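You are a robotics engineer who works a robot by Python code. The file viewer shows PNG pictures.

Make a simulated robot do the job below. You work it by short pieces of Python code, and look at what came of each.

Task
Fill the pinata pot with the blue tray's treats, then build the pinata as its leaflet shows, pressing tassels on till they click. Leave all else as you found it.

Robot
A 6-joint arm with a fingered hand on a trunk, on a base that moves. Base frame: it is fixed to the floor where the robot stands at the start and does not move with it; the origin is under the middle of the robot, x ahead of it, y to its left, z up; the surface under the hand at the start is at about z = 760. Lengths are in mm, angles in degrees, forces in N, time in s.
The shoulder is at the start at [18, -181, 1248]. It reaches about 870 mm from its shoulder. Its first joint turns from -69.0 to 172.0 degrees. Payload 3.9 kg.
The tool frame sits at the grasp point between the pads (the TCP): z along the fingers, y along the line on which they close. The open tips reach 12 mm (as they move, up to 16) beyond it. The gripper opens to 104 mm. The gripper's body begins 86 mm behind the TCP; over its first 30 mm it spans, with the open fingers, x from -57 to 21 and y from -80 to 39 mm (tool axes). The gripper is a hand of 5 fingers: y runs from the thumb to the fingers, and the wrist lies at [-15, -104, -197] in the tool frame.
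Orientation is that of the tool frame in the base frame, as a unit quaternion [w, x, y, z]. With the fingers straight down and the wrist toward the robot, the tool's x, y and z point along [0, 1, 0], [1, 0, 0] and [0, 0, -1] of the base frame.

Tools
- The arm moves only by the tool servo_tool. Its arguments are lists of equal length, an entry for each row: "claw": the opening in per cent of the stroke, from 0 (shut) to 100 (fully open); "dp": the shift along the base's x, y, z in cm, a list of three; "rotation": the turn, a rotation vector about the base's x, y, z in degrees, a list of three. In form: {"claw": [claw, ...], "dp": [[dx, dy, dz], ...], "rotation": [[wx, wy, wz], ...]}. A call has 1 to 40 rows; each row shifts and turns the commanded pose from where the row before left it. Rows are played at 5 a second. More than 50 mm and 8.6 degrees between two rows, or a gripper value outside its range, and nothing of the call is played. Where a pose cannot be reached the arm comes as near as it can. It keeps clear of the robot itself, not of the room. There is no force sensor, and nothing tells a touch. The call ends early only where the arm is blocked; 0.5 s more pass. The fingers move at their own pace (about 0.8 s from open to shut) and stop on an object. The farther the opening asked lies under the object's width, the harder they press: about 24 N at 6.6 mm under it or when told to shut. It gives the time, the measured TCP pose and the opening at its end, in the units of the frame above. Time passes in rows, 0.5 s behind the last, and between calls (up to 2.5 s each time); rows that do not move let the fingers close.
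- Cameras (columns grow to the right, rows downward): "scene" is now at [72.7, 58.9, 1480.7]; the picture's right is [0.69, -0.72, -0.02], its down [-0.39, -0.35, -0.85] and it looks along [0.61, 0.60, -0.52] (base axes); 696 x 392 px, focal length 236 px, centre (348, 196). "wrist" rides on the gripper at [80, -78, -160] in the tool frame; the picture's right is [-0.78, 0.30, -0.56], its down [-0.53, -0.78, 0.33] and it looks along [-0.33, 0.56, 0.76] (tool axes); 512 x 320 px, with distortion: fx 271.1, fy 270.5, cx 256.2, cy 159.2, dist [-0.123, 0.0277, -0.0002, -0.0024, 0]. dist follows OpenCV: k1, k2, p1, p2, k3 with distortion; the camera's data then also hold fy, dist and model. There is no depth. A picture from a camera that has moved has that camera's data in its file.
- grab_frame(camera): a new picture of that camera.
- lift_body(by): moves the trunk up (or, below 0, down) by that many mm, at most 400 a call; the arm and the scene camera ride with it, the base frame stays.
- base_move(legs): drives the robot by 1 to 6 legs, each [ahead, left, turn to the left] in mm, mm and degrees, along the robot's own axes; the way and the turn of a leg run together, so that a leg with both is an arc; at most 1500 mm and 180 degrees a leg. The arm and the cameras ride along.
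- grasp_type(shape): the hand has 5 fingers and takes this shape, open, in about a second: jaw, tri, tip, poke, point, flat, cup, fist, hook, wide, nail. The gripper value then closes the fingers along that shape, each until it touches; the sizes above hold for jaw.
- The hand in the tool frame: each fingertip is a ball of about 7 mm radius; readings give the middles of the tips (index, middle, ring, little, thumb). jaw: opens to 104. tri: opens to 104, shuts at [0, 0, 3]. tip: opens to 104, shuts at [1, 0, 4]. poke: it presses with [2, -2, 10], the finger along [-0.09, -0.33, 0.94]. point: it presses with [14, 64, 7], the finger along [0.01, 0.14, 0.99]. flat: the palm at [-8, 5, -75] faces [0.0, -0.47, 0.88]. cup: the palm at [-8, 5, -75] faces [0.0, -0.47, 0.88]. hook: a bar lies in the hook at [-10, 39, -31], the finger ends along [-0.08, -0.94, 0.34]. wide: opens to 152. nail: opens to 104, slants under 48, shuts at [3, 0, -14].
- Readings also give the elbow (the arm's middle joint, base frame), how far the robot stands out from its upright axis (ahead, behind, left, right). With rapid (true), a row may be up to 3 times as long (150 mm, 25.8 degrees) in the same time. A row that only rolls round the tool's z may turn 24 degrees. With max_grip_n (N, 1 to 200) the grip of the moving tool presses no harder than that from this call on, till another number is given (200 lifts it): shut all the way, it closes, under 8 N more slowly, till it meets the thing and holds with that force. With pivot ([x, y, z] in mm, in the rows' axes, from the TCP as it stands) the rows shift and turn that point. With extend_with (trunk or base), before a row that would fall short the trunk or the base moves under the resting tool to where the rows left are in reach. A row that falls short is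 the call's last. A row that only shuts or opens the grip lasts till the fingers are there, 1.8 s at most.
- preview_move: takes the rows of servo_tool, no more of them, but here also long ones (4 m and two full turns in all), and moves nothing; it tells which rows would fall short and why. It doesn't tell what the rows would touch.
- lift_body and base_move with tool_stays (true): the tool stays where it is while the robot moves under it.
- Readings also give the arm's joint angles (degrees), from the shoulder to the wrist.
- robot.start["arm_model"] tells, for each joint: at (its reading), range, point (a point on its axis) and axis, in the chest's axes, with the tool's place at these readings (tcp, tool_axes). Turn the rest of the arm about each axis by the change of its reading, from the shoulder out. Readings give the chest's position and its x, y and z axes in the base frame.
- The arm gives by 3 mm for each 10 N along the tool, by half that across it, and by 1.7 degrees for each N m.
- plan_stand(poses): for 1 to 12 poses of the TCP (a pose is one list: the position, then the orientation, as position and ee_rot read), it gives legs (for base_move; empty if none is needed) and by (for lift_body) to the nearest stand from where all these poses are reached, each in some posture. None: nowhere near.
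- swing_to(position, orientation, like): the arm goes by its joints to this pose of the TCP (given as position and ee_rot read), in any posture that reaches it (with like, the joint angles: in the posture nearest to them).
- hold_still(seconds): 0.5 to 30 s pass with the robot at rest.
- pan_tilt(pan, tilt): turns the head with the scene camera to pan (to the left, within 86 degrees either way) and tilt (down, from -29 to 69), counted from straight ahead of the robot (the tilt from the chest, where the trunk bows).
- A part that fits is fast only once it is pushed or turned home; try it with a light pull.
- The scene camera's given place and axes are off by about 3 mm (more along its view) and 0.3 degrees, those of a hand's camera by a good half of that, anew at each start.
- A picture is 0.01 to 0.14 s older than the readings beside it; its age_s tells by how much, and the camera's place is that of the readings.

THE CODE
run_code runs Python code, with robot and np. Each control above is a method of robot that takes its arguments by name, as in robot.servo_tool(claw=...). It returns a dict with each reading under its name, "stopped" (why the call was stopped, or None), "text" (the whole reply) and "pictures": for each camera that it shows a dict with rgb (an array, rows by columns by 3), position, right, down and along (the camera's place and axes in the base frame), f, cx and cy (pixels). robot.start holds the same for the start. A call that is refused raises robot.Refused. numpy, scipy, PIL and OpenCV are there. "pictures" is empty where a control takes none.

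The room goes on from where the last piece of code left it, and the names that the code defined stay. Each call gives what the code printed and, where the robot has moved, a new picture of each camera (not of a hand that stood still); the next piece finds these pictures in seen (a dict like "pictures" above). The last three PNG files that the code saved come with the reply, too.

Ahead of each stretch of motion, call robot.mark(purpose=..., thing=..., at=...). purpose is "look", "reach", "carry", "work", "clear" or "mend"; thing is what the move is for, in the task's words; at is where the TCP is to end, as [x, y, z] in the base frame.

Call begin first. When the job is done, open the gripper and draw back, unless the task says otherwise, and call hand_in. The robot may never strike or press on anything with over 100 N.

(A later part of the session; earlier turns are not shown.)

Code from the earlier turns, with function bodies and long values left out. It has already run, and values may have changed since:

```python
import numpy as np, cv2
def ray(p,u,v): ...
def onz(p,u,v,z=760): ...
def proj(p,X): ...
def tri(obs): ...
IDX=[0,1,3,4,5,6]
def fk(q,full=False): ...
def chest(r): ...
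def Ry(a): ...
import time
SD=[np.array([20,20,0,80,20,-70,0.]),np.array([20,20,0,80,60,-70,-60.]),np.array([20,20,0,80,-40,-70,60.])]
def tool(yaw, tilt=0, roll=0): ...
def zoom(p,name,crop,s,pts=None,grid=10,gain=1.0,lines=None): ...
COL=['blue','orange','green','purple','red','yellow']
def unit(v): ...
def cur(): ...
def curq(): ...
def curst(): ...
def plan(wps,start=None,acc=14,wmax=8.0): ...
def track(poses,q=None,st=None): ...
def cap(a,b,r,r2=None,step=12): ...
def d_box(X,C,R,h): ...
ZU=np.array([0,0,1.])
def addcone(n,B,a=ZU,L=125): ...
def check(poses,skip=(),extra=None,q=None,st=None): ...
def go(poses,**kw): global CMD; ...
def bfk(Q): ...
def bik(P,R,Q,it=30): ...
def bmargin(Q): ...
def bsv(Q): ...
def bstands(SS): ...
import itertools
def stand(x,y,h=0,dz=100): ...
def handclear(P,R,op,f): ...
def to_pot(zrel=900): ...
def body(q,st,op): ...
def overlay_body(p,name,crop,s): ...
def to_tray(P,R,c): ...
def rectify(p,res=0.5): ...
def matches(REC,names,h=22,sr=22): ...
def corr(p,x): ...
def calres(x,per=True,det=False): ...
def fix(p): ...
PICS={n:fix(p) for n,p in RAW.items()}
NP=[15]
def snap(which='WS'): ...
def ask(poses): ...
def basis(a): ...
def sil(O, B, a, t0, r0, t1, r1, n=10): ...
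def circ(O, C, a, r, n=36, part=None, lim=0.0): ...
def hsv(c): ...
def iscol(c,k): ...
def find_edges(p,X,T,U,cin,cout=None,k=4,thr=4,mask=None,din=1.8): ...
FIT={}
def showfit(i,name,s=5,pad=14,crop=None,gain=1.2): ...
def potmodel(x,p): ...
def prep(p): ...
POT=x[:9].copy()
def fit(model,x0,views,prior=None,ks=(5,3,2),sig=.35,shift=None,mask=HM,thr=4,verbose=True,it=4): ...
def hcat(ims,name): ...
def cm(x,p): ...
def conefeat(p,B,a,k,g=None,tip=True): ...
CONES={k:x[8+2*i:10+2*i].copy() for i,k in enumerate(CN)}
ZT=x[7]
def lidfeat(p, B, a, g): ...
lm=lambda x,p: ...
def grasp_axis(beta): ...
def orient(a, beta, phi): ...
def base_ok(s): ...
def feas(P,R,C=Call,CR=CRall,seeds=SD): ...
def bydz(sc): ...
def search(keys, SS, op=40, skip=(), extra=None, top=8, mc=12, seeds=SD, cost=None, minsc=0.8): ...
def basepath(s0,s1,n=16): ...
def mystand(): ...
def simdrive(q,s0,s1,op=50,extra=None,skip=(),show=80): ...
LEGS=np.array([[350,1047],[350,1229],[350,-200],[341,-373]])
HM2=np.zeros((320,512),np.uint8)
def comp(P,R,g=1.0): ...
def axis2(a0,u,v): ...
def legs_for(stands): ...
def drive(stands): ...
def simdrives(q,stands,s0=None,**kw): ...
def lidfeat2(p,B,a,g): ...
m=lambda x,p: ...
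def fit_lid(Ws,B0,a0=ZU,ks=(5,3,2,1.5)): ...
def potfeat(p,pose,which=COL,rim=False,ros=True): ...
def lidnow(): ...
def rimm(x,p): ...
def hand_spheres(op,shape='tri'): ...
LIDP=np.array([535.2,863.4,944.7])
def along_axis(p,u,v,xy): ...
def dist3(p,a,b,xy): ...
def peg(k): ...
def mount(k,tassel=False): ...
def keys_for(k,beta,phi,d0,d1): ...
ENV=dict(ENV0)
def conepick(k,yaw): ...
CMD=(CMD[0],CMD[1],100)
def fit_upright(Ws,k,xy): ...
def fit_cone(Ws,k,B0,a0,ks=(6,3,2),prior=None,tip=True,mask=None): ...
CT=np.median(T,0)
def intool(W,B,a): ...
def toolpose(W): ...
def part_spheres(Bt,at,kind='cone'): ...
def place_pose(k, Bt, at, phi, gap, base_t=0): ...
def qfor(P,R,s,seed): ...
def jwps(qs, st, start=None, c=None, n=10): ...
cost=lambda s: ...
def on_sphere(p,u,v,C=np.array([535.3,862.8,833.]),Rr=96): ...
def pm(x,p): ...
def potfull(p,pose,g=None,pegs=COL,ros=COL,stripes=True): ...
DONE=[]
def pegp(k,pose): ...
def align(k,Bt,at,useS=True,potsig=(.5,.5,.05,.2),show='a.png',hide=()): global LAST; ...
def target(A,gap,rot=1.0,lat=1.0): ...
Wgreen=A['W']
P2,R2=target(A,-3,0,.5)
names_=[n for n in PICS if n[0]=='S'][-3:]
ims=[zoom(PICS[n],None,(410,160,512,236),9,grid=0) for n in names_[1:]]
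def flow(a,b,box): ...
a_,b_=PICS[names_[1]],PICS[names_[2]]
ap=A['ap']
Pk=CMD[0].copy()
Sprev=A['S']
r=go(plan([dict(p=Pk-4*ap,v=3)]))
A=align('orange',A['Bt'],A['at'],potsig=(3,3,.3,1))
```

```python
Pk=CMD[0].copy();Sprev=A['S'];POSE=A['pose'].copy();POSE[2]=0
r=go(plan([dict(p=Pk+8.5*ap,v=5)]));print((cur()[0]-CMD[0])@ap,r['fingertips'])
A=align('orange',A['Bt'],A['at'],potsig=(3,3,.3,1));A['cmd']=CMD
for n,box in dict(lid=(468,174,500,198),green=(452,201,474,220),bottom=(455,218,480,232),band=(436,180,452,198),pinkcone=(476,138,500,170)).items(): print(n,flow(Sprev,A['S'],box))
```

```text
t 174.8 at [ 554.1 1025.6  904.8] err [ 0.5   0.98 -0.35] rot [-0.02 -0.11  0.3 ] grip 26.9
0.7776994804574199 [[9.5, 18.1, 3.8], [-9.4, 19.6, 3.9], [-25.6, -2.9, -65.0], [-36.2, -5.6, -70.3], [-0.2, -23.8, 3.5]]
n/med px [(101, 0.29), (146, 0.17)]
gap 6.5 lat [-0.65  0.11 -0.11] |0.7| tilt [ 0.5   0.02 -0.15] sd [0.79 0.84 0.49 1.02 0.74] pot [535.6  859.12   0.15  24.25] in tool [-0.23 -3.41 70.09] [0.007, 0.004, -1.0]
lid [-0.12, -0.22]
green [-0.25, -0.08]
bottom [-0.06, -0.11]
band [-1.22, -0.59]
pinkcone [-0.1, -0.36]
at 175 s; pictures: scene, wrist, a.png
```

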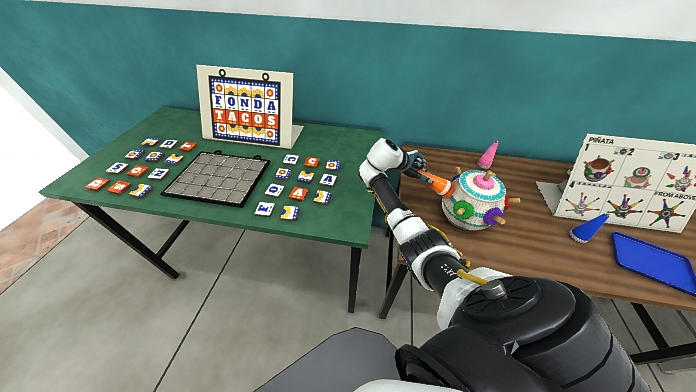

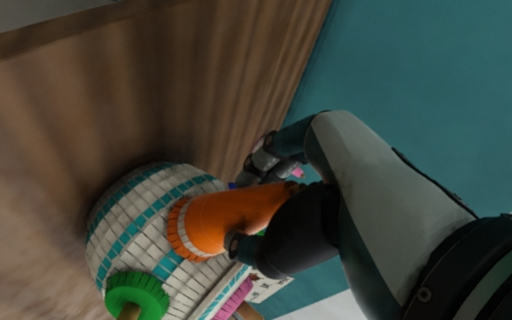

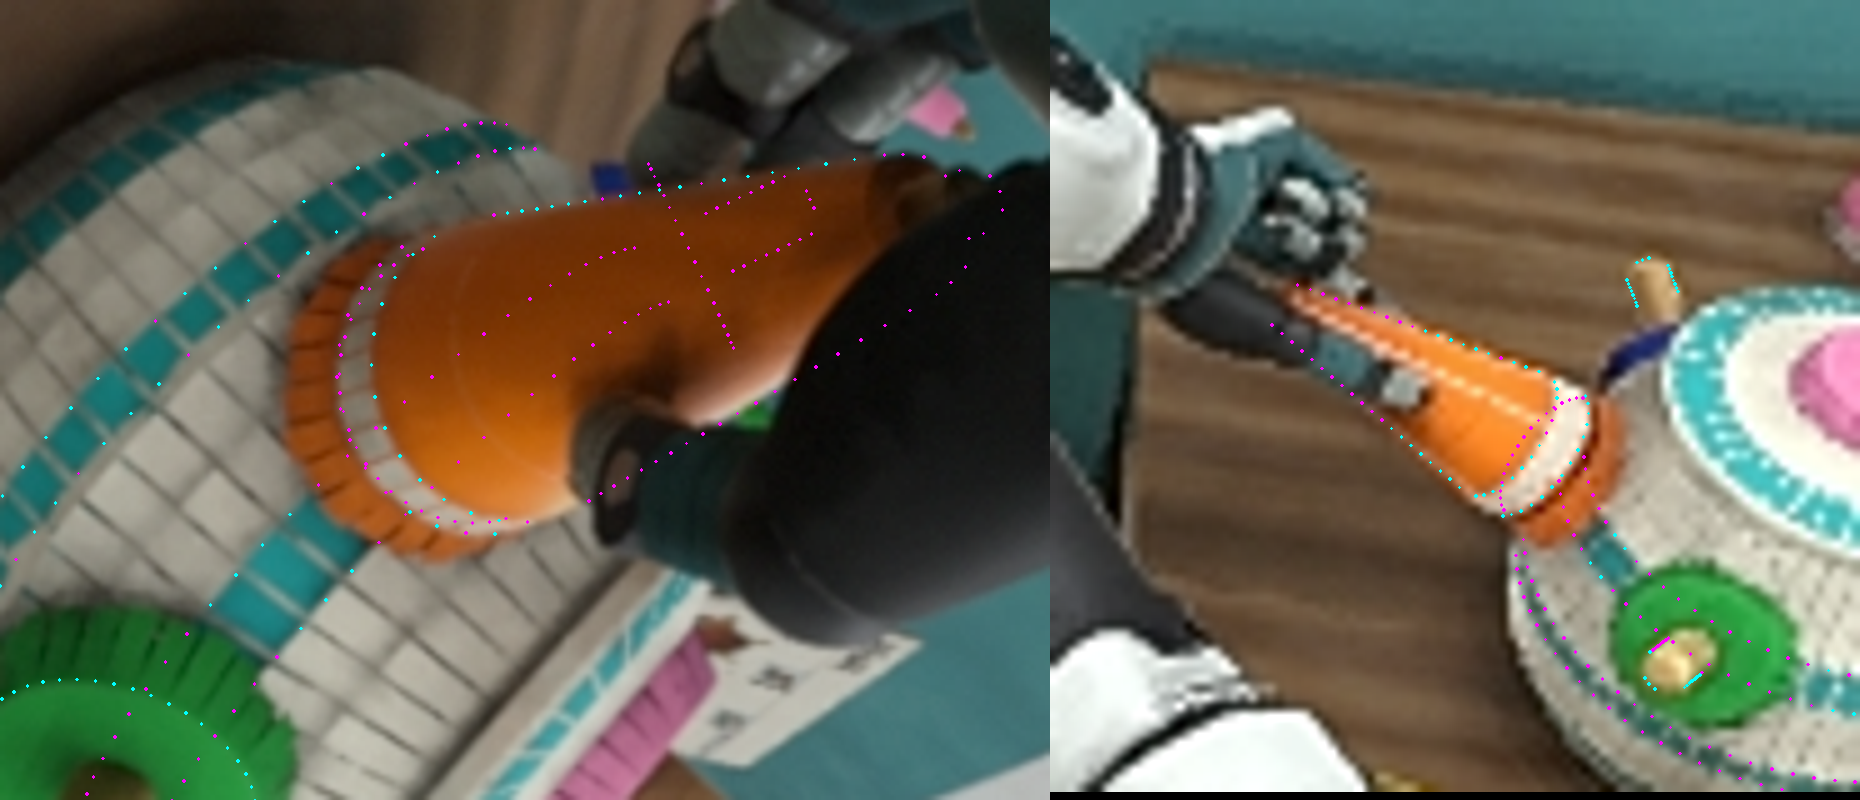

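```python
r=go(plan([dict(p=CMD[0]-5.5*ap,v=4)]));print((cur()[0]-CMD[0])@ap)
A=align('orange',A['Bt'],A['at'],potsig=(3,3,.3,1));A['cmd']=CMD
robot.mark(purpose='clear',thing="orange cone",at=(CMD[0]+90*ap).tolist())
Pk,Rk=CMD[0].copy(),CMD[1]
ps=[(Pk,Rk,52)]+plan([dict(p=Pk+90*ap,v=30)],start=(Pk,Rk,52),acc=10);mount('orange');check(ps,skip=('c_orange',));r=go(ps)
def seated(k,show='a.png',potsig=(3,3,.3,1),others=()):
    W,S=snap();W['O0']=W['position'];S['O0']=S['position'];W['mask']=HM2
    B0,a0=peg(k);B0=B0+3.5*a0
    def m(x,p):
        F=potfull(p,x[5:9],pegs=[c for c in COL if c not in DONE and c!=k],ros=[c for c in COL if c not in DONE and c!=k])
        return F+conefeat(p,x[:3],axis2(a0,x[3],x[4]),k,tip='dist' in p)
    x,sd=fit(m,np.r_[B0,0,0,POSE],[W,S],shift=(.7,.08),ks=(6,3,2,1.5),prior=lambda x:np.r_[(x[5:9]-POSE)/potsig,(x[:3]-B0)/4,x[3:5]/4])
    B=x[:3];a=axis2(a0,x[3],x[4]);Bp,ap=pegp(k,x[5:9]);d=B-Bp;gap=d@ap
    print('gap %.1f'%gap,'lat',d-gap*ap,'el %.1f az %.1f'%(np.degrees(np.arcsin(a[2])),np.degrees(np.arctan2(a[1],a[0]))),'sd',sd[:5],'pot',x[5:9])
    c=proj(S,Bp+40*ap);hcat([showfit(0,None,5,crop=(90,150,300,320)),showfit(1,None,9,crop=(c[0]-45,c[1]-44,c[0]+45,c[1]+44))],show);return x[5:9],W,S
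pose,W,S=seated('orange','b.png')
```

```text
t 175.6 at [ 554.4 1021.3  903.6] err [1.27 1.65 0.75] rot [-0.08 -0.18  0.35] grip 27.1
1.9133627870360685
n/med px [(103, 0.27), (141, 0.14)]
gap 4.3 lat [-0.63 -0.09  0.34] |0.7| tilt [ 1.39  0.19 -0.7 ] sd [0.78 0.82 0.47 0.91 0.65] pot [535.93 857.96   0.14  24.36] in tool [-0.56 -3.55 69.96] [0.024, 0.001, -1.0]
rows 7 ikerr 0.0000 margin 25 maxdq 3 qend [ 41.  19.  55. -41. -90. -10.] clear {'pegs': (35, 0, 'hand')}
t 179.0 at [ 560.  1101.2  940.6] err [-0.82  0.18  0.06] rot [ 0.07 -0.08  0.17] grip 54.7
n/med px [(149, 0.24), (156, 0.12)]
gap 4.5 lat [-0.8   0.18 -0.22] el 24.4 az 84.5 sd [0.74 0.84 0.46 0.23 0.21] pot [535.42 857.94   0.05  24.18]
at 179 s; pictures: scene, wrist, a.png, b.png
```

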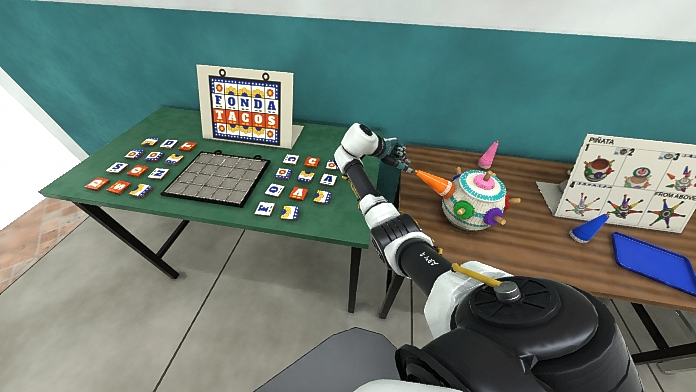

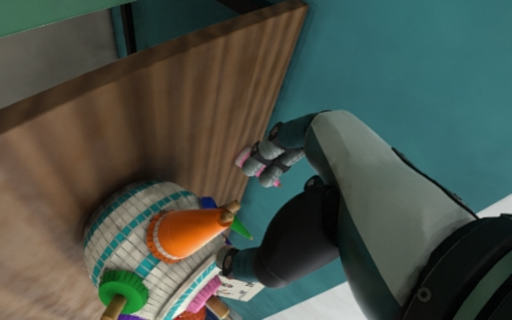

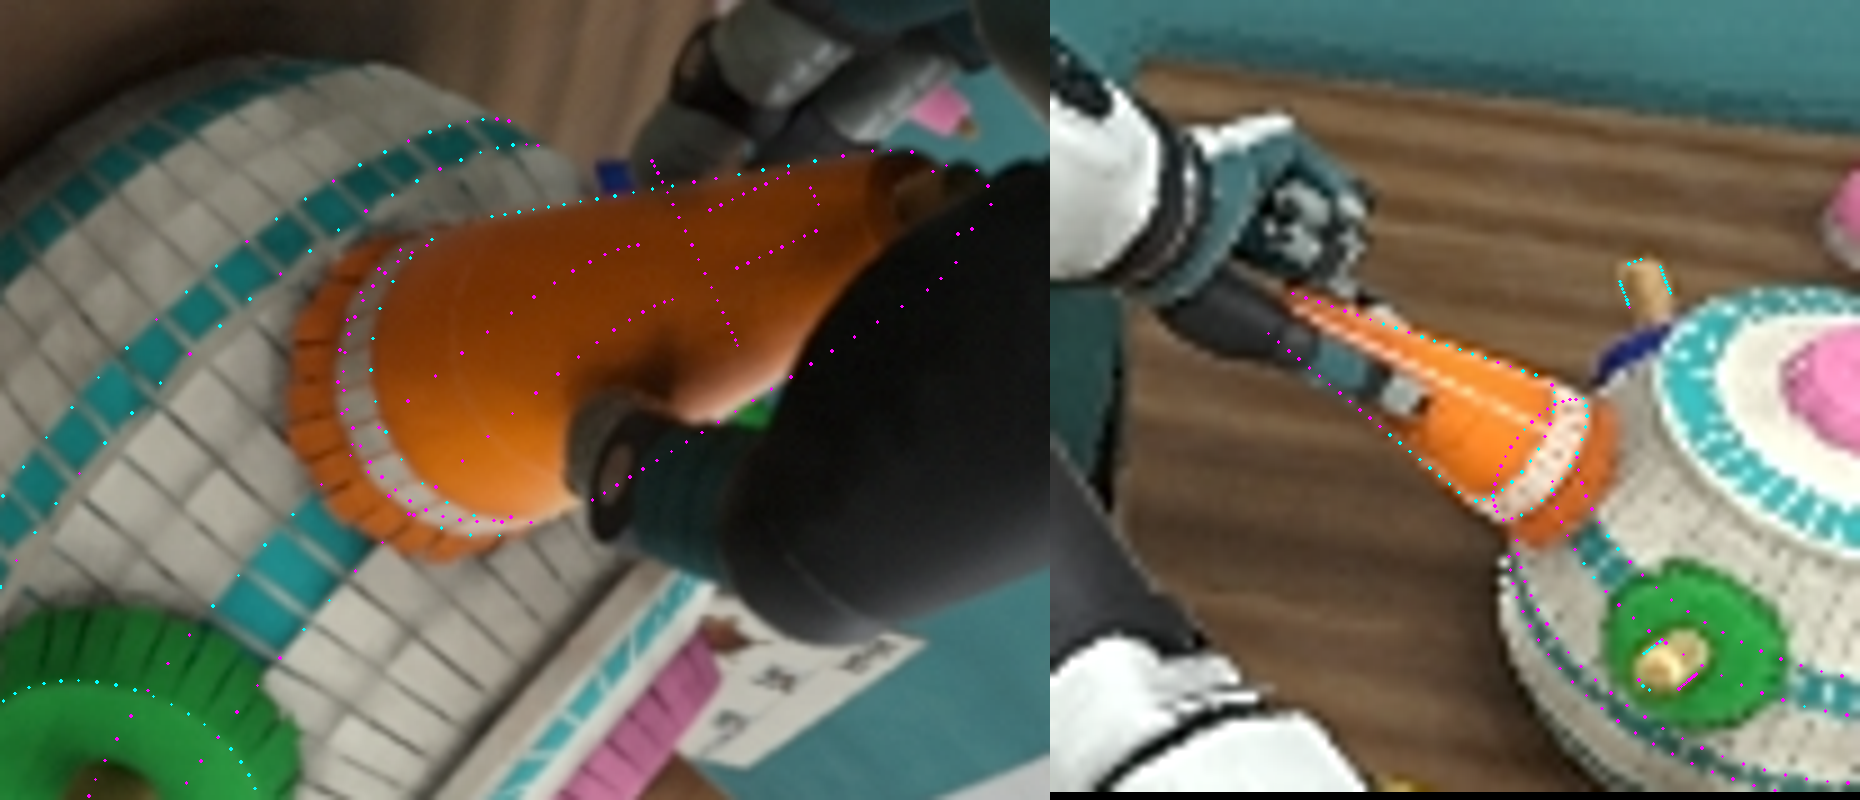

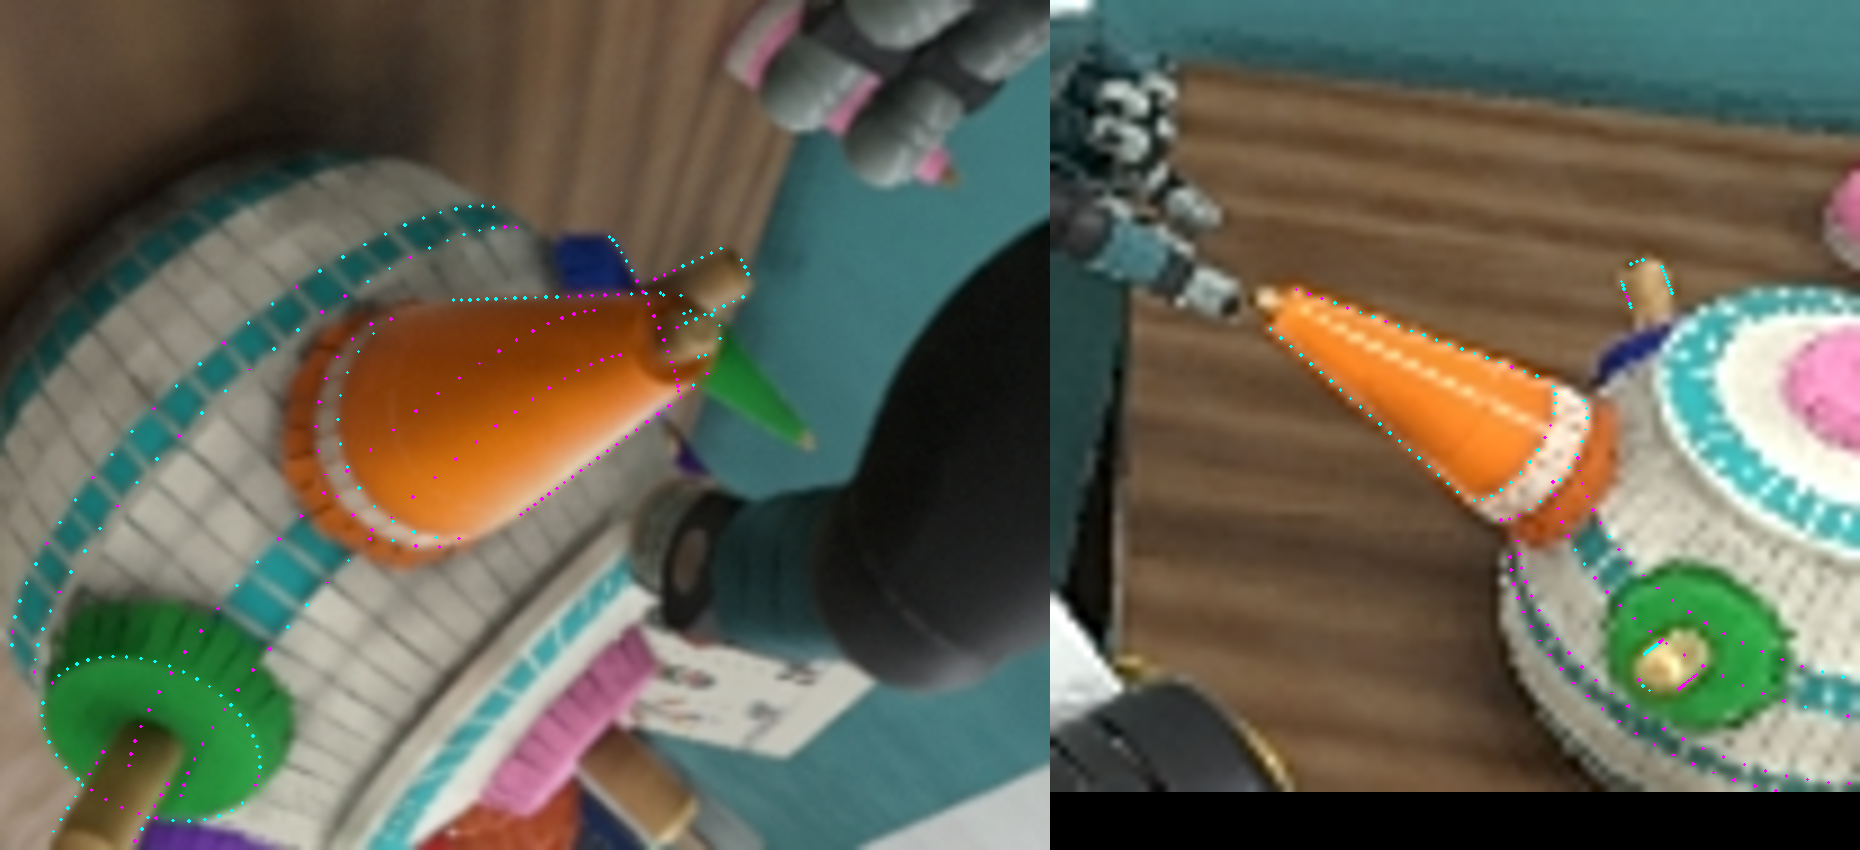

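```python
def setpose(p):
    global POSE,LIDP
    LIDP=LIDP+np.r_[p[:2]-POSE[:2],0];POSE=np.array(p,float);POSE[2]=0;POT[0],POT[1],POT[4]=POSE[0],POSE[1],POSE[3]
    for k in DONE: mount(k,k in TDONE)
TDONE=[];DONE.append('orange');LIDP[:2]=[535.4,858.6];POSE[:2]=pose[:2];setpose(pose)
Wk=W;Wp=PICS['W%d'%(NP[0]-1)]
hcat([zoom(Wk,None,(220,205,275,300),9,gain=1.4),zoom(Wp,None,(235,215,300,305),9,gain=1.4)],'a.png')
o,d=ray(Wk,251.3,238);print(o,d,[ (o+d*(x-o[0])/d[0]).round(1).tolist() for x in (820,840,859,880)])
x,sd=fit(lambda x,p:conefeat(p,np.r_[x,ZT],ZU,'green'),[859,350],[dict(Wk,mask=None)],ks=(8,4,2));print(x,sd)
for n,p,uv in (('W0',PICS['W0'],(96,35)),('W35',PICS['W35'],(33,154)),('S2',PICS['S2'],(523.5,197.5)),('S50',PICS['S50'],(426,168))): print(n,onz(p,*uv,762))
print(tri([(PICS['W33'],173,105.3),(PICS['S1'],376,103.7),(PICS['S50'],571.5,128)]))
```

```text
[ 470.61 1272.77  971.02] [ 0.39 -0.92 -0.08] [[820.0, 445.2, 895.6], [840.0, 397.8, 891.3], [859.0, 352.8, 887.2], [880.0, 303.1, 882.6]]
n/med px [(36, 0.37)]
[901.71 245.8 ] [2.56 5.97]
W0 [784.26 104.64 762.  ]
W35 [784.74 101.75 762.  ]
S2 [779.77 521.61 762.  ]
S50 [779.6  523.34 762.  ]
(array([ 744.04,  102.89, 1024.41]), [[-0.8, 0.2], [0.2, -0.2], [-0.0, 0.1]])
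at 179 s; pictures: a.png
```

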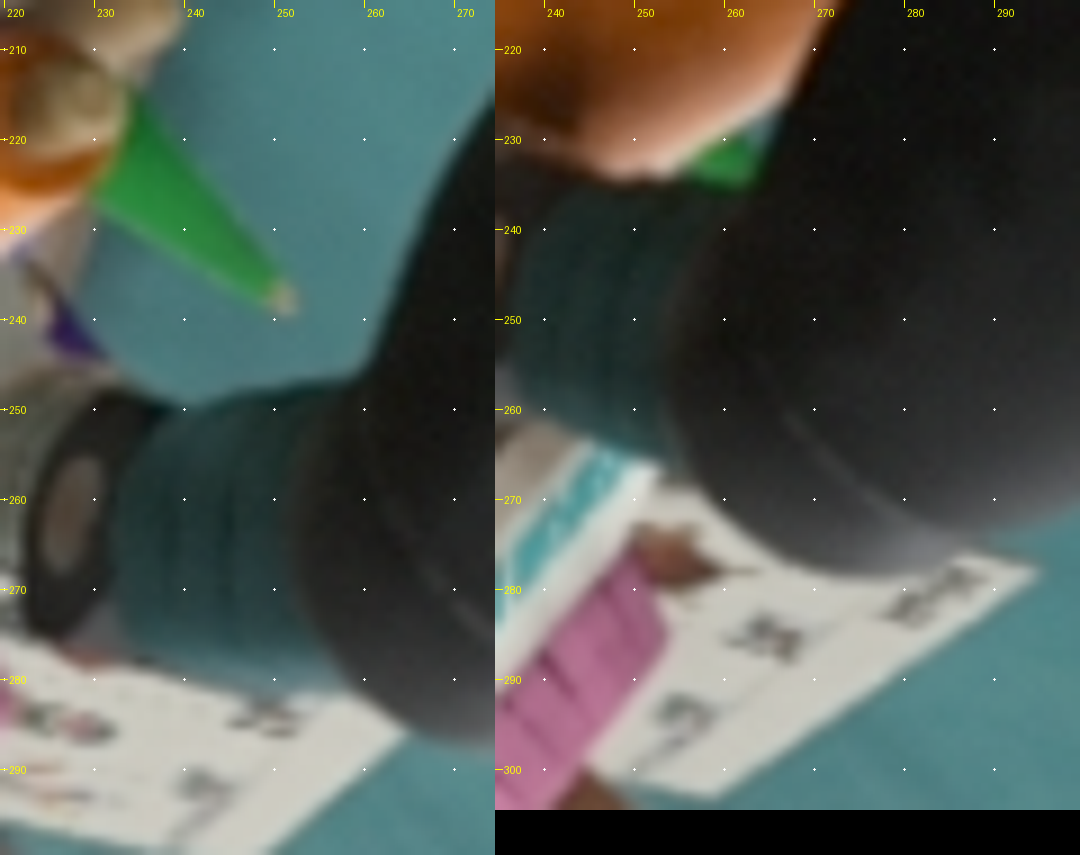

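```python
np.set_printoptions(precision=1)
CONES['green']=np.array([859,350.]);addcone('c_green',[859,350,760.7],L=129)
ENV['leaflet']=lambda X:np.minimum(d_box(X,np.array([671,315.5,891.5]),Ry(29.6),np.array([4,213,152])),d_box(X,np.array([735,315.5,850]),Ry(-25),np.array([8,213,100])))
def pick_pose(B,beta,phi,t):
    R=orient(ZU,beta,phi);return np.array([B[0],B[1],B[2]+t])-R@np.array([0,0,3.]),R
SSg=[s for s in itertools.product((30,60,90,115),range(100,1000,60),range(-20,71,10),(0,100)) if base_ok(np.array(s))];print(len(SSg))
t=time.time()
for beta in (0,25,-25,45,-45,70):
    for phi in (-120,-90,-60,-30,0,30,60,90):
        P,R=pick_pose([859,350,ZT],beta,phi,70)
        o=search([(P,R)],SSg,op=50,skip=('c_green','c_pink'),top=1,seeds=SD[:2],mc=15,minsc=.7)
        if o: print(beta,phi,o[0])
print(time.time()-t)
```

```text
1060
-25 90 (0.98, 0.98, (115, 220, 70, 0), [-7, 72, 65, 118, -49, -103], {'leaflet': 16})
27.349509239196777
at 179 s; pictures: none, as the robot has not moved
```

```python
def body(q,st,op):
    c,cr=st;p,R,pts,ax=fk(q,True);H=hand_spheres(op)
    S=[np.c_[p+H[:,:3]@R.T,H[:,3]]]
    w=pts[4];j=w-ax[4]*61.9
    S+=[cap(w-ax[4]*75,w+ax[4]*12,38,40,15),cap(pts[3]+ax[3]*45,j,32,32,15),cap(pts[2],pts[3]+ax[3]*20,52,43,15),cap(pts[1],pts[2],58,52,25)]
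    S=np.vstack(S);S[:,:3]=c+S[:,:3]@cr.T;return S,len(H)
def overlay(p,crop,s):
    r=p['r'];S,n=body(np.array(r['joint angles']),chest(r),r['grip_width']);L=[]
    for x in S[::2]:
        v=unit(x[:3]-p['position']);a=unit(np.cross(v,ZU));b=np.cross(v,a);t=np.linspace(0,2*np.pi,17)
        L.append(proj(p,x[:3]+x[3]*(np.outer(np.cos(t),a)+np.outer(np.sin(t),b))))
    return zoom(p,None,crop,s,grid=0,lines=L)
hcat([overlay(S,(325,110,470,300),5),overlay(PICS['S33'],(325,140,480,330),5)],'a.png')
hcat([overlay(PICS['S51'],(300,80,450,290),5),overlay(PICS['S35'],(365,115,500,300),5)],'b.png')
```

```text
at 179 s; pictures: a.png, b.png
```

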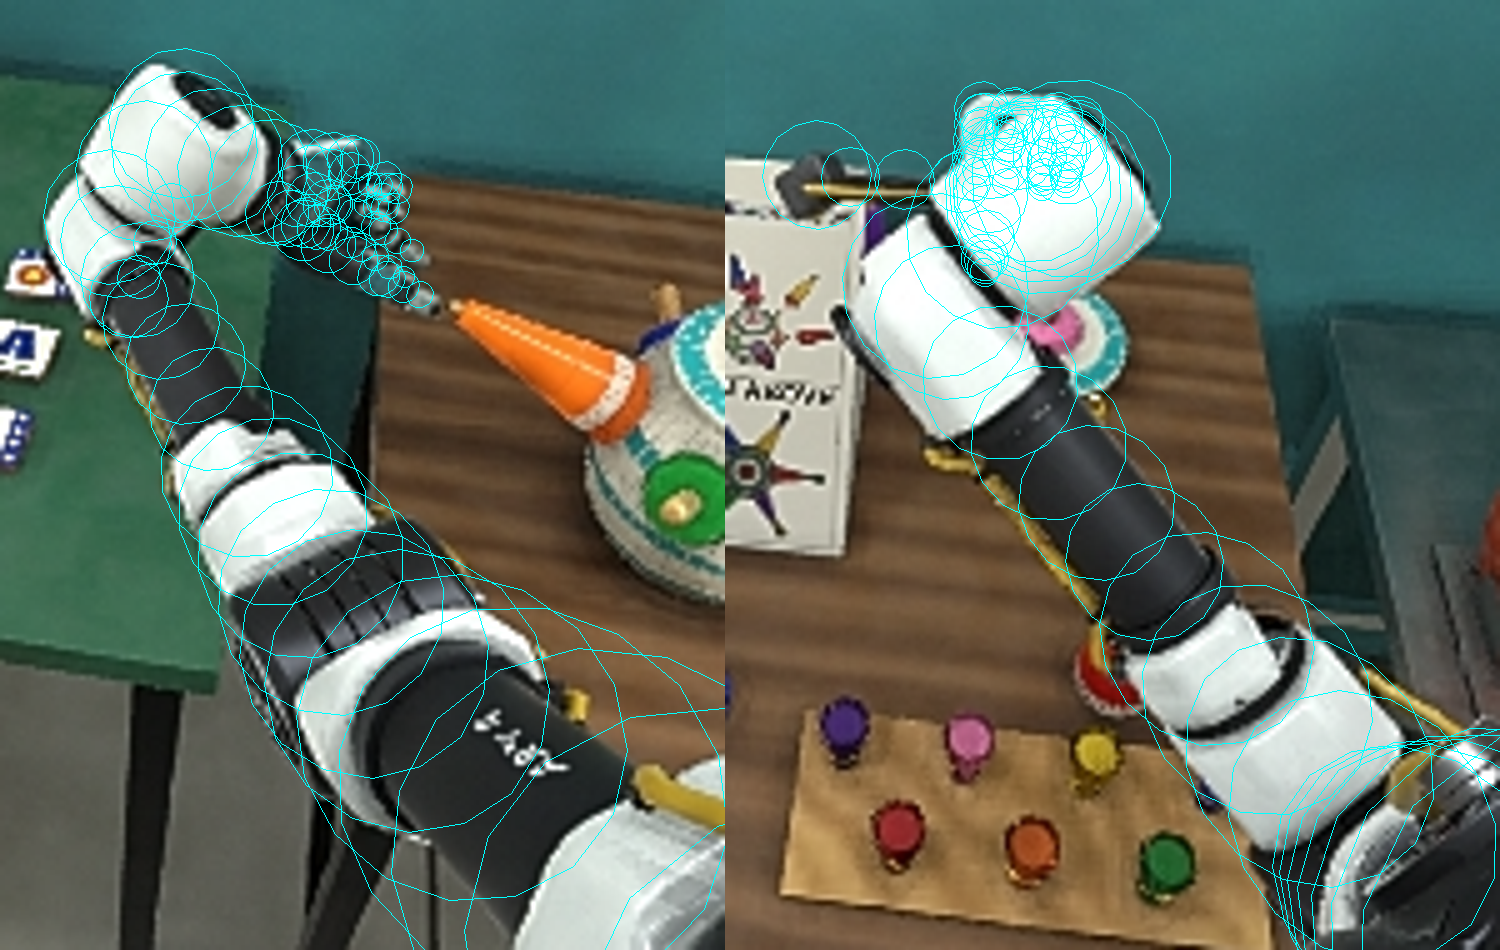

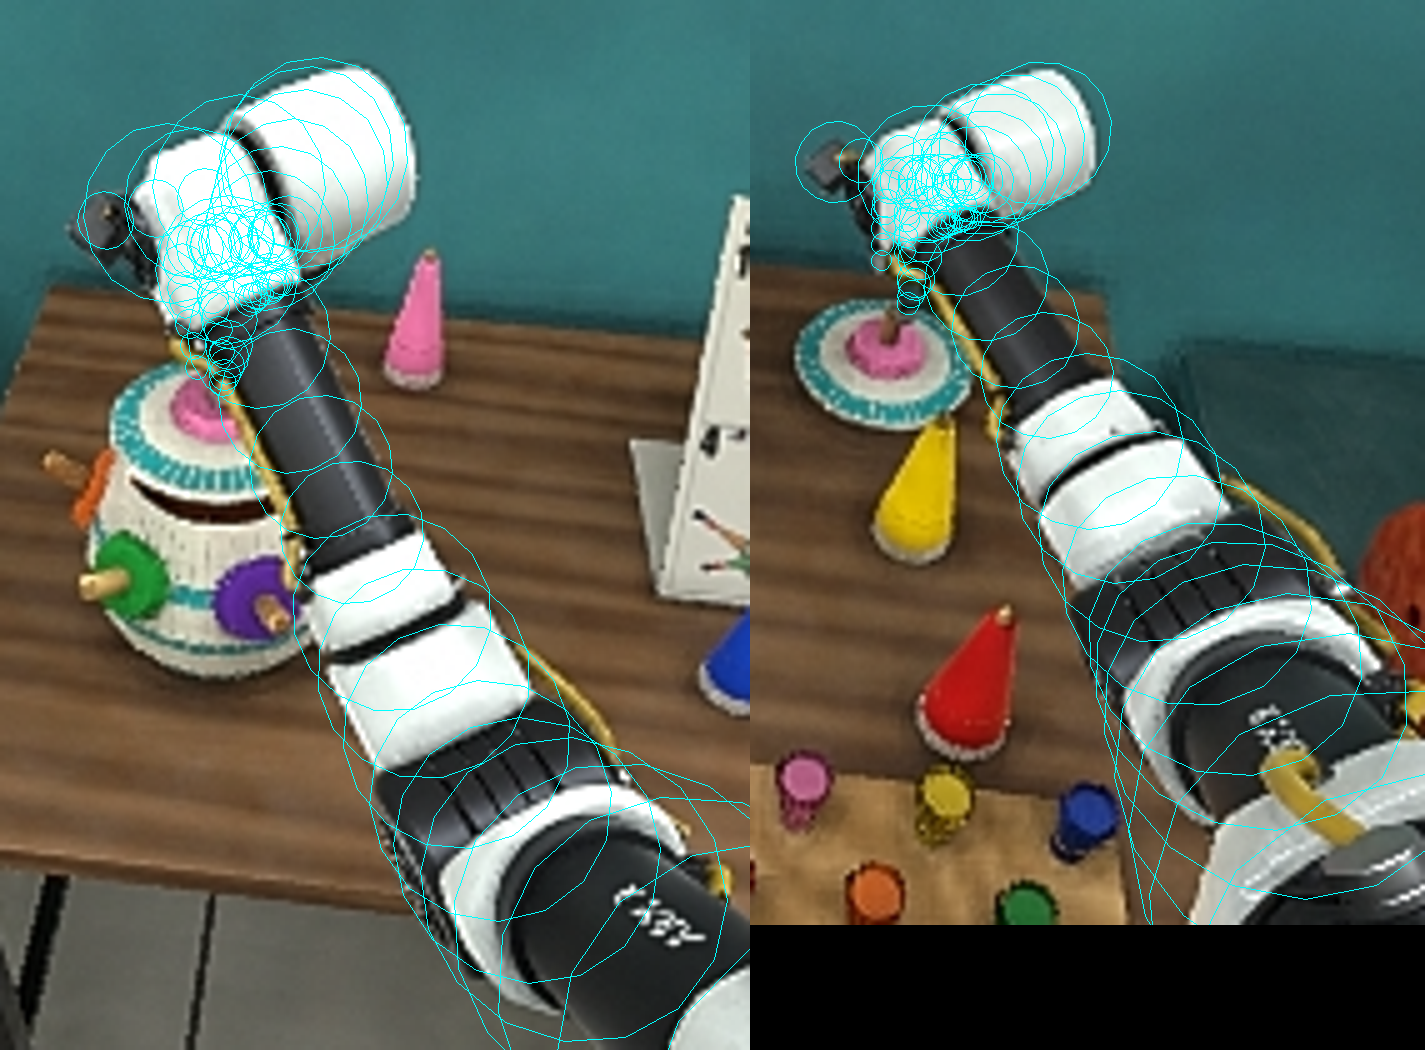

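```python
def bclear(Q,C,CR,op,names,load=None):
    p,R,pts,ax=bfk(Q);H=hand_spheres(op);H=H[::3];H=np.vstack([H,[[83,-82,-168,27]]])
    if load is not None: H=np.vstack([H,load])
    S=[p[:,None]+np.einsum('nij,kj->nki',R,H[:,:3])];rad=[H[:,3]];w=pts[:,4];j=w-ax[:,4]*61.9
    for a,b,r0,r1,n in ((w-ax[:,4]*75,w+ax[:,4]*12,40,44,5),(pts[:,3]+ax[:,3]*45,j,33,33,8),(pts[:,2],pts[:,3]+ax[:,3]*20,54,44,5),(pts[:,1],pts[:,2],58,54,7)):
        f=np.linspace(0,1,n);S.append(a[:,None]+(b-a)[:,None]*f[None,:,None]);rad.append(r0+(r1-r0)*f)
    S=C[:,None]+np.einsum('nij,nkj->nki',CR,np.concatenate(S,1));rad=np.concatenate(rad);X=S.reshape(-1,3)
    D=np.array([(ENV[n](X).reshape(len(Q),-1)-rad).min(1) for n in names]);return D.min(0),[names[i] for i in D.argmin(0)]
def scan(keys,SS,op,skip=(),seeds=SD,minsc=.6,load=None,CC=None,cap_=(1.5,35),cost=None):
    C,CR=bstands(SS) if CC is None else CC;sc,Q=feas(keys[0][0],keys[0][1],C,CR,seeds);idx=np.where(sc>minsc)[0]
    if not len(idx): return []
    nm=[n for n in ENV if n not in skip and not n.startswith('t_')] if 'tassels' in skip else [n for n in ENV if n not in skip]
    Q=Q[idx];Q0_=Q.copy();sc=sc[idx];cl,who=bclear(Q,C[idx],CR[idx],op,nm,load)
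    for P,R in keys[1:]:
        Q,E=bik(np.einsum('nji,nj->ni',CR[idx],P-C[idx]),CR[idx].transpose(0,2,1)@R,Q,25)
        v=np.minimum(bmargin(Q)/15,bsv(Q)/.25);v[(E>3e-3)|(Q[:,5]>0)]=-1;sc=np.minimum(sc,v)
        c2,w2=bclear(Q,C[idx],CR[idx],op,nm,load);who=[b if y<x else a for a,b,x,y in zip(who,w2,cl,c2)];cl=np.minimum(cl,c2)
    val=np.minimum(sc/cap_[0],cl/cap_[1]).clip(-9,1)-(np.array([cost(SS[i]) for i in idx]) if cost else 0)
    return [(round(float(val[j]),2),round(float(sc[j]),2),int(cl[j]),who[j],SS[idx[j]],Q0_[j][IDX].round().astype(int).tolist()) for j in np.argsort(-val)[:5]]
SSg=[s for s in itertools.product((30,70,110),range(0,1000,70),range(-20,81,12),(-200,-100,0,100)) if base_ok(np.array(s))];CC=bstands(SSg);print(len(SSg))
t=time.time();out=[]
for beta in (0,25,-25,50,-50,70,-70,90):
    for phi in (-130,-110,-90,-70,-45,0,45,70,90,110):
        P,R=pick_pose([859,350,ZT],beta,phi,72)
        o=scan([(P,R)],SSg,50,skip=('c_green','c_pink','c_purple','tassels'),seeds=SD,CC=CC)
        if o: out.append((o[0][0],beta,phi,o[0]))
out.sort(key=lambda z:-z[0])
for o in out[:22]: print(o)
print(time.time()-t)
```

```text
1368
(0.58, -25, 90, (0.58, 1.01, 20, 'leaflet', (110, 140, 76, 0), [-1, 69, 61, 111, -49, -97]))
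(0.36, -70, -70, (0.36, 0.69, 12, 'leaflet', (70, 770, 40, -200), [55, 46, 22, -48, -67, 13]))
(0.3, 50, -90, (0.3, 0.79, 10, 'leaflet', (70, 770, 40, -200), [56, 47, 28, -31, -89, 153]))
(0.21, -50, 90, (0.21, 0.98, 7, 'leaflet', (110, 140, 76, 0), [-10, 71, 55, 148, -45, -152]))
(0.17, 70, 90, (0.17, 0.67, 6, 'leaflet', (110, 70, 76, -200), [15, 76, 43, 146, -60, -7]))
(0.14, 0, 90, (0.14, 0.78, 4, 'leaflet', (110, 350, 64, 0), [7, 69, 50, 106, -67, -74]))
(0.13, 25, 70, (0.13, 1.06, 4, 'leaflet', (110, 280, 64, 0), [-2, 68, 62, 106, -43, -13]))
(0.08, -50, -70, (0.08, 0.63, 2, 'leaflet', (70, 770, 40, -200), [61, 49, 24, -32, -70, 14]))
(0.03, 90, 70, (0.03, 0.81, 1, 'table', (110, 70, 64, -200), [17, 62, 65, 152, -28, -2]))
(-0.03, -25, 110, (-0.03, 0.69, -1, 'leaflet', (110, 140, 76, -100), [12, 76, 55, 115, -75, -112]))
(-0.05, -70, 90, (-0.05, 1.18, -1, 'leaflet', (110, 70, 64, -200), [18, 69, 78, 124, -44, -137]))
(-0.07, 70, 70, (-0.07, 0.77, -2, 'leaflet', (70, 0, 76, -200), [13, 73, 61, 126, -26, 20]))
(-0.14, 25, 90, (-0.14, 0.64, -4, 'leaflet', (110, 140, 76, -100), [7, 77, 54, 115, -60, -23]))
(-0.22, 50, -70, (-0.22, 0.6, -7, 'leaflet', (30, 840, 40, -200), [48, 56, 29, -19, -66, 140]))
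(-0.29, 25, 45, (-0.29, 0.84, -10, 'leaflet', (70, 490, 52, 0), [4, 66, 50, 101, -42, -9]))
(-0.31, 50, 90, (-0.31, 0.61, -10, 'leaflet', (110, 70, 76, -200), [16, 80, 53, 126, -58, -1]))
(-0.35, -70, 110, (-0.35, 0.93, -12, 'leaflet', (110, 140, 64, -200), [36, 66, 49, 126, -86, -157]))
(-0.37, -25, 70, (-0.37, 1.13, -12, 'leaflet', (110, 420, 52, 0), [-3, 69, 70, 107, -46, -92]))
(-0.39, -50, 110, (-0.39, 0.66, -13, 'leaflet', (110, 140, 76, -100), [4, 77, 45, 140, -75, -154]))
(-0.4, 0, 110, (-0.4, 0.68, -14, 'leaflet', (110, 280, 64, -100), [38, 64, 47, 85, -94, -80]))
(-0.43, 0, 70, (-0.43, 0.61, -15, 'leaflet', (110, 350, 64, 0), [-22, 81, 67, 123, -37, -52]))
(-0.57, 50, 70, (-0.57, 0.96, -20, 'leaflet', (110, 280, 64, 0), [-1, 65, 47, 138, -44, -22]))
12.170939683914185
at 179 s; pictures: none, as the robot has not moved
```

```python
res=[]
for z,tl in ((1250,60),(1000,30),(800,0)):
  for y in (450,650):
    for x in (960,1000,1030,1060,1090,1120,1150,1180):
        a=ask([((x,y,z),tool(0,tl))]);res.append(((x,y,z),a))
        if a is None: break
    print(res[-3:])
```

```text
[((1090, 450, 1250), (136, 540, 43, -200.0)), ((1120, 450, 1250), (136, 540, 58, -200.0)), ((1150, 450, 1250), None)]
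[((1090, 650, 1250), (143, 752, 43, -200.0)), ((1120, 650, 1250), (143, 752, 58, -200.0)), ((1150, 650, 1250), None)]
[((1090, 450, 1000), (136, 540, 43, -200.0)), ((1120, 450, 1000), (136, 540, 58, -200.0)), ((1150, 450, 1000), None)]
[((1090, 650, 1000), (143, 752, 43, -200.0)), ((1120, 650, 1000), (143, 752, 43, -200.0)), ((1150, 650, 1000), None)]
[((1030, 450, 800), (136, 540, 43, -300.0)), ((1060, 450, 800), (133, 434, 58, -300.0)), ((1090, 450, 800), None)]
[((1030, 650, 800), (140, 646, 43, -300.0)), ((1060, 650, 800), (140, 646, 43, -300.0)), ((1090, 650, 800), None)]
at 179 s; pictures: scene, wrist
```

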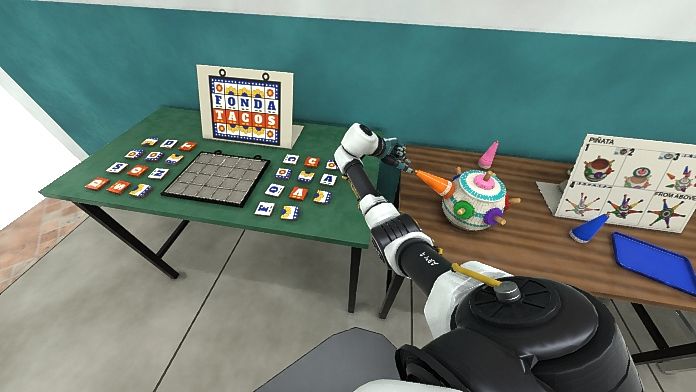

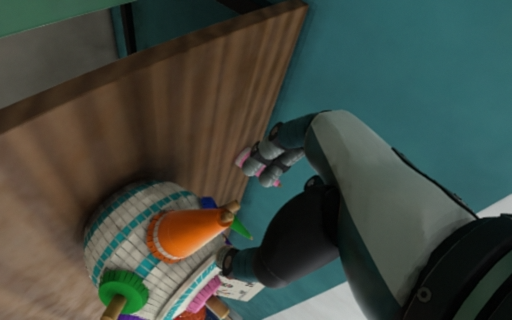

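```python
def base_ok(s): return s[0]<=140 and np.linalg.norm(LEGS-np.array(s[:2]),axis=1).min()>335
SSg=[s for s in itertools.product((110,138),range(40,860,45),range(10,81,10),(-200,-130,-60,0,50,100)) if base_ok(s)];CC=bstands(SSg);print(len(SSg))
t=time.time();out=[]
for tg in (72,85):
 for beta in (0,20,-20,40,-40,60,-60,-75,80):
    for phi in (-100,-85,-70,-55,0,30,55,70,85,100):
        P,R=pick_pose([859,350,ZT],beta,phi,tg)
        o=scan([(P,R)],SSg,50,skip=('c_green','c_pink','c_purple','tassels'),seeds=SD,CC=CC,cap_=(1.2,35))
        if o: out.append((o[0][0],tg,beta,phi,o[0][1:]))
out.sort(key=lambda z:-z[0])
for o in out[:25]: print(o)
print(time.time()-t)
```

```text
1632
(0.92, 85, -20, 100, (1.11, 32, 'leaflet', (138, 175, 70, 50), [14, 57, 54, 94, -65, -102]))
(0.89, 72, -20, 100, (1.07, 34, 'leaflet', (138, 220, 70, 50), [6, 61, 54, 104, -62, -107]))
(0.89, 85, -40, 100, (1.06, 37, 'leaflet', (138, 220, 70, 50), [-2, 65, 53, 127, -60, -144]))
(0.81, 72, -40, 100, (0.98, 32, 'leaflet', (138, 220, 70, 0), [-12, 74, 60, 140, -55, -143]))
(0.67, 85, -40, 85, (1.09, 23, 'leaflet', (138, 355, 60, 50), [-15, 70, 62, 140, -48, -143]))
(0.63, 85, -75, 100, (1.04, 22, 'table', (110, 40, 70, -200), [21, 72, 62, 139, -59, -156]))
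(0.61, 85, 80, 70, (0.89, 21, 'leaflet', (110, 40, 70, -130), [11, 63, 61, 147, -25, -3]))
(0.53, 72, 0, 100, (0.65, 18, 'leaflet', (138, 445, 60, 0), [4, 71, 45, 113, -76, -92]))
(0.51, 72, -40, 85, (0.89, 17, 'leaflet', (138, 310, 60, 0), [-17, 76, 72, 140, -41, -135]))
(0.47, 72, 80, 70, (0.97, 16, 'leaflet', (110, 40, 70, -130), [13, 61, 59, 147, -27, -5]))
(0.44, 72, 80, 85, (1.34, 15, 'wall', (138, 130, 60, -200), [22, 63, 62, 136, -51, 5]))
(0.44, 85, 80, 85, (0.94, 15, 'wall', (110, 85, 70, -200), [17, 71, 51, 149, -52, -2]))
(0.43, 85, 0, 100, (0.81, 15, 'leaflet', (138, 175, 80, 50), [-2, 68, 49, 112, -59, -75]))
(0.42, 85, 40, 70, (0.81, 14, 'leaflet', (110, 220, 70, 0), [-14, 74, 59, 137, -32, -15]))
(0.38, 85, 20, 70, (1.17, 13, 'leaflet', (138, 220, 70, 50), [-12, 67, 69, 99, -33, -6]))
(0.38, 85, 60, -85, (0.95, 13, 'leaflet', (110, 805, 20, -200), [61, 26, 31, -52, -83, 158]))
(0.35, 85, -60, -70, (0.74, 12, 'leaflet', (110, 805, 30, -130), [56, 37, 23, -46, -64, 18]))
(0.35, 85, -75, -70, (0.66, 12, 'leaflet', (110, 760, 20, -200), [68, 22, 16, -71, -68, 15]))
(0.34, 72, -60, -70, (0.61, 11, 'leaflet', (110, 805, 30, -130), [57, 37, 19, -48, -62, 20]))
(0.33, 72, 20, 85, (0.71, 11, 'wall', (138, 265, 60, 50), [27, 50, 40, 84, -65, -42]))
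(0.33, 85, 20, 85, (0.74, 11, 'wall', (110, 85, 80, -60), [9, 73, 55, 103, -55, -18]))
(0.32, 72, 20, 70, (0.66, 11, 'leaflet', (110, 265, 70, 0), [-21, 79, 63, 128, -33, -24]))
(0.26, 72, 60, 85, (1.08, 9, 'wall', (110, 40, 70, -200), [31, 65, 58, 107, -55, 13]))
(0.26, 72, -75, -70, (0.88, 9, 'table', (110, 805, 40, -130), [36, 46, 29, -44, -67, 20]))
(0.26, 72, -75, 100, (0.91, 9, 'table', (138, 85, 60, -130), [27, 54, 62, 122, -64, -158]))
68.81549882888794
at 179 s; pictures: none, as the robot has not moved
```

```python
ENVs=dict(ENV)
for k in ('blue','yellow','red','purple','green'): mount(k)
SSo=[s for s in itertools.product((30,60,90,120),range(500,1000,50),range(10,71,10),(0,50)) if base_ok(s)]
for phi in (-30,0,30):
    P,R=pick_pose([*CONES['pink'],ZT],0,phi,68);print('pink last',phi,scan([(P,R),(P+[0,0,150],R)],SSo,50,skip=('c_pink','tassels'),cap_=(1.3,40))[:1])
ENV=dict(ENVs)
SSb=[s for s in itertools.product((-150,-100,-50,0,30,60,90,120),range(250,1600,75),range(-20,81,10),(0,)) if base_ok(s)];CC=bstands(SSb)
def ideal(beta,t): at=grasp_axis(beta);return np.array([0,-2,3.])-t*at,at
for beta in (-40,-50,-60,-70):
    Bt,at=ideal(beta,66)
    for phi in (-70,-45,-20,0,20,45,70):
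        o=scan([place_pose('blue',Bt,at,phi,g) for g in (3,55)],SSb,30,skip=('c_blue','pegs','tassels'),CC=CC,cap_=(1.4,35),seeds=SD[:2])
        if o and o[0][0]>.7: print('blue',beta,phi,o[0])
```

```text
pink last -30 [(1.0, 1.35, 42, 'wall', (60, 850, 40, 0), [40, 30, 44, -7, -64, 57])]
pink last 0 [(1.0, 1.31, 41, 'wall', (30, 800, 50, 0), [29, 44, 51, 20, -54, 30])]
pink last 30 [(0.9, 1.58, 35, 'wall', (120, 600, 60, 50), [13, 40, 70, 25, -52, 22])]
blue -40 45 (0.75, 1.05, 55, 'wall', (120, 775, 70, 0), [-1, 75, 84, 115, -80, -44])
blue -50 -70 (0.76, 1.06, 48, 'c_orange', (90, 1450, 40, 0), [-3, 56, 59, 4, -90, -26])
blue -50 -45 (0.9, 1.25, 59, 'c_orange', (90, 1450, 30, 0), [12, 53, 66, 12, -90, -53])
blue -50 20 (0.71, 0.99, 61, 'pot', (90, 775, 70, 0), [2, 71, 94, 88, -83, -24])
blue -50 45 (0.97, 1.36, 60, 'pot', (120, 700, 70, 0), [11, 63, 86, 99, -81, -43])
blue -50 70 (0.77, 1.07, 38, 'wall', (120, 775, 70, 0), [-7, 76, 72, 143, -80, -86])
blue -60 -70 (1.0, 1.41, 35, 'c_orange', (90, 1450, 30, 0), [13, 43, 58, -20, -83, -43])
blue -60 -45 (1.0, 1.6, 37, 'c_orange', (90, 1450, 20, 0), [24, 39, 65, -4, -85, -70])
blue -60 -20 (0.91, 1.28, 63, 'pot', (90, 1450, 20, 0), [27, 49, 67, 27, -92, -86])
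blue -60 20 (0.96, 1.35, 60, 'pot', (90, 625, 80, 0), [13, 61, 88, 71, -86, -24])
blue -60 45 (1.0, 1.41, 59, 'pot', (90, 775, 60, 0), [13, 59, 89, 95, -82, -55])
blue -60 70 (0.98, 1.37, 57, 'wall', (120, 775, 60, 0), [10, 61, 78, 123, -82, -81])
blue -70 -45 (0.73, 1.03, 25, 'c_orange', (0, 1300, 20, 0), [41, 20, 51, -26, -78, -74])
blue -70 -20 (1.0, 1.52, 62, 'pot', (90, 1450, 10, 0), [36, 36, 66, 17, -88, -100])
blue -70 0 (0.88, 1.23, 61, 'pot', (-50, 925, 60, 0), [17, 59, 80, 53, -91, -51])
blue -70 20 (1.0, 1.49, 60, 'pot', (30, 700, 70, 0), [19, 55, 87, 63, -86, -41])
blue -70 45 (1.0, 1.57, 58, 'pot', (60, 700, 60, 0), [26, 46, 82, 79, -83, -61])
blue -70 70 (1.0, 1.4, 58, 'pot', (120, 700, 50, 0), [31, 34, 74, 95, -88, -80])
at 179 s; pictures: none, as the robot has not moved
```

```python
SSk=[s for s in itertools.product((-250,-200,-150,-100,-50,0,50,90),range(200,1000,50),range(0,71,10),(0,)) if base_ok(s)];CC=bstands(SSk)
for phi in (-60,-40,-20,0,20,40,60,80):
    P,R=pick_pose([*CONES['blue'],ZT],-60,phi,66)
    o=scan([(P,R),(P+[0,0,90],R),(P+[0,0,200],R)],SSk,55,skip=('c_blue',),CC=CC,cap_=(1.4,35),cost=lambda s:np.hypot(s[0]-90,s[1]-775)/2000+abs(s[2]-55)/300)
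    if o: print(phi,o[0],'cam',(P+R@CT).round())
```

```text
-60 (0.81, 1.47, 47, 'leaflet', (50, 850, 10, 0), [2, 8, 88, -58, -71, 12]) cam [471. 666. 839.]
-40 (0.84, 1.48, 50, 'table', (0, 750, 20, 0), [-4, 7, 95, -57, -63, 7]) cam [408. 639. 839.]
-20 (0.82, 1.56, 50, 'table', (-100, 600, 40, 0), [-4, 16, 93, -48, -62, 10]) cam [357. 593. 839.]
0 (0.79, 1.66, 50, 'table', (-150, 550, 40, 0), [-2, 20, 90, -39, -44, -2]) cam [326. 532. 839.]
20 (0.76, 1.42, 50, 'table', (-150, 400, 50, 0), [-2, 19, 91, -33, -36, -12]) cam [317. 465. 839.]
40 (0.75, 1.43, 50, 'table', (-150, 650, 20, 0), [5, 33, 92, 66, -34, -107]) cam [332. 398. 839.]
60 (0.77, 1.43, 50, 'table', (0, 800, 0, 0), [12, 40, 80, 103, -70, -148]) cam [369. 340. 839.]
80 (0.77, 1.48, 50, 'table', (50, 700, 0, 0), [11, 33, 89, 99, -85, -150]) cam [423. 299. 839.]
at 179 s; pictures: none, as the robot has not moved
```

```python
def lastq(poses,q=None,st=None): return track(poses,q,st)[0][-1]
s1=(0,750,20,0);Pb,Rb=pick_pose([*CONES['blue'],ZT],-60,-40,66)
qd=qfor(Pb+[0,0,215],Rb,s1,np.array([-4,7,0,95,-57,-63,7.]));print(qd)
st=curst();ap=peg('orange')[1]
qv=qfor(CMD[0]+ap*20+[0,0,110],CMD[1],st,curq())
p1=plan(jwps([curq(),qv,qd],st,CMD,c=55));Q1=check(p1);print(bsv(Q1).min())
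Pe,Re=simdrives(Q1[-1],[s1],op=55)
p2=plan([dict(p=Pb+[0,0,85],R=Rb),dict(p=Pb)],start=(Pe,Re,55));Q2=check(p2,q=Q1[-1],st=stand(*s1));print(bsv(Q2).min())
```

```text
[ 12.4   9.2   0.  122.8 -45.1 -90.4 -28.6]
rows 9 ikerr 0.0001 margin 20 maxdq 14 qend [ 12.   9. 123. -45. -90. -29.] clear {'c_orange': (36, 0, 'hand')}
0.5152536646789904
drive {'pot': (48, 'hand')} maxx 0 legs 409 tcp end [ 513.3  476.  1043.3]
rows 8 ikerr 0.0002 margin 22 maxdq 7 qend [ -4.   7.  95. -57. -63.   7.] clear {'table': (51, 7, 'hand'), 'leaflet': (57, 7, 'hand'), 'c_blue': (9, 7, 'hand')}
0.6060664806221178
at 179 s; pictures: none, as the robot has not moved
```

```python
np.set_printoptions(precision=2)
robot.mark(purpose='reach',thing="blue cone",at=Pb.tolist())
r=go(p1);r=drive([s1]);Wa,Sa=snap()
p2=plan([dict(p=Pb+[0,0,85],R=Rb)]);check(p2);r=go(p2);W,S=snap()
x=fit_upright([W],'blue',CONES['blue']);print(x,FIT['sd']);showfit(0,'a.png',5)
```

```text
t 181.9 at [ 416.1 1139.  1043.8] err [-0.98  0.13  0.94] rot [0.   0.02 0.05] grip 57.0
base [2.1, 747.2, 19.6] tcp [511.1, 474.4, 1044.3] t 185.4 grip 57.0
rows 6 ikerr 0.0001 margin 22 maxdq 6 qend [ -1.   8. 109. -50. -73.  -8.] clear {'c_blue': (25, 5, 'hand')}
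t 187.5 at [514.5 474.2 912.6] err [ 1.23 -1.83 -0.67] rot [-0.01  0.05 -0.29] grip 57.0
n/med px [(72, 0.28)]
[514.59 470.87 760.77] [0.18 0.29 0.27]
at 188 s; pictures: scene, wrist, a.png
```

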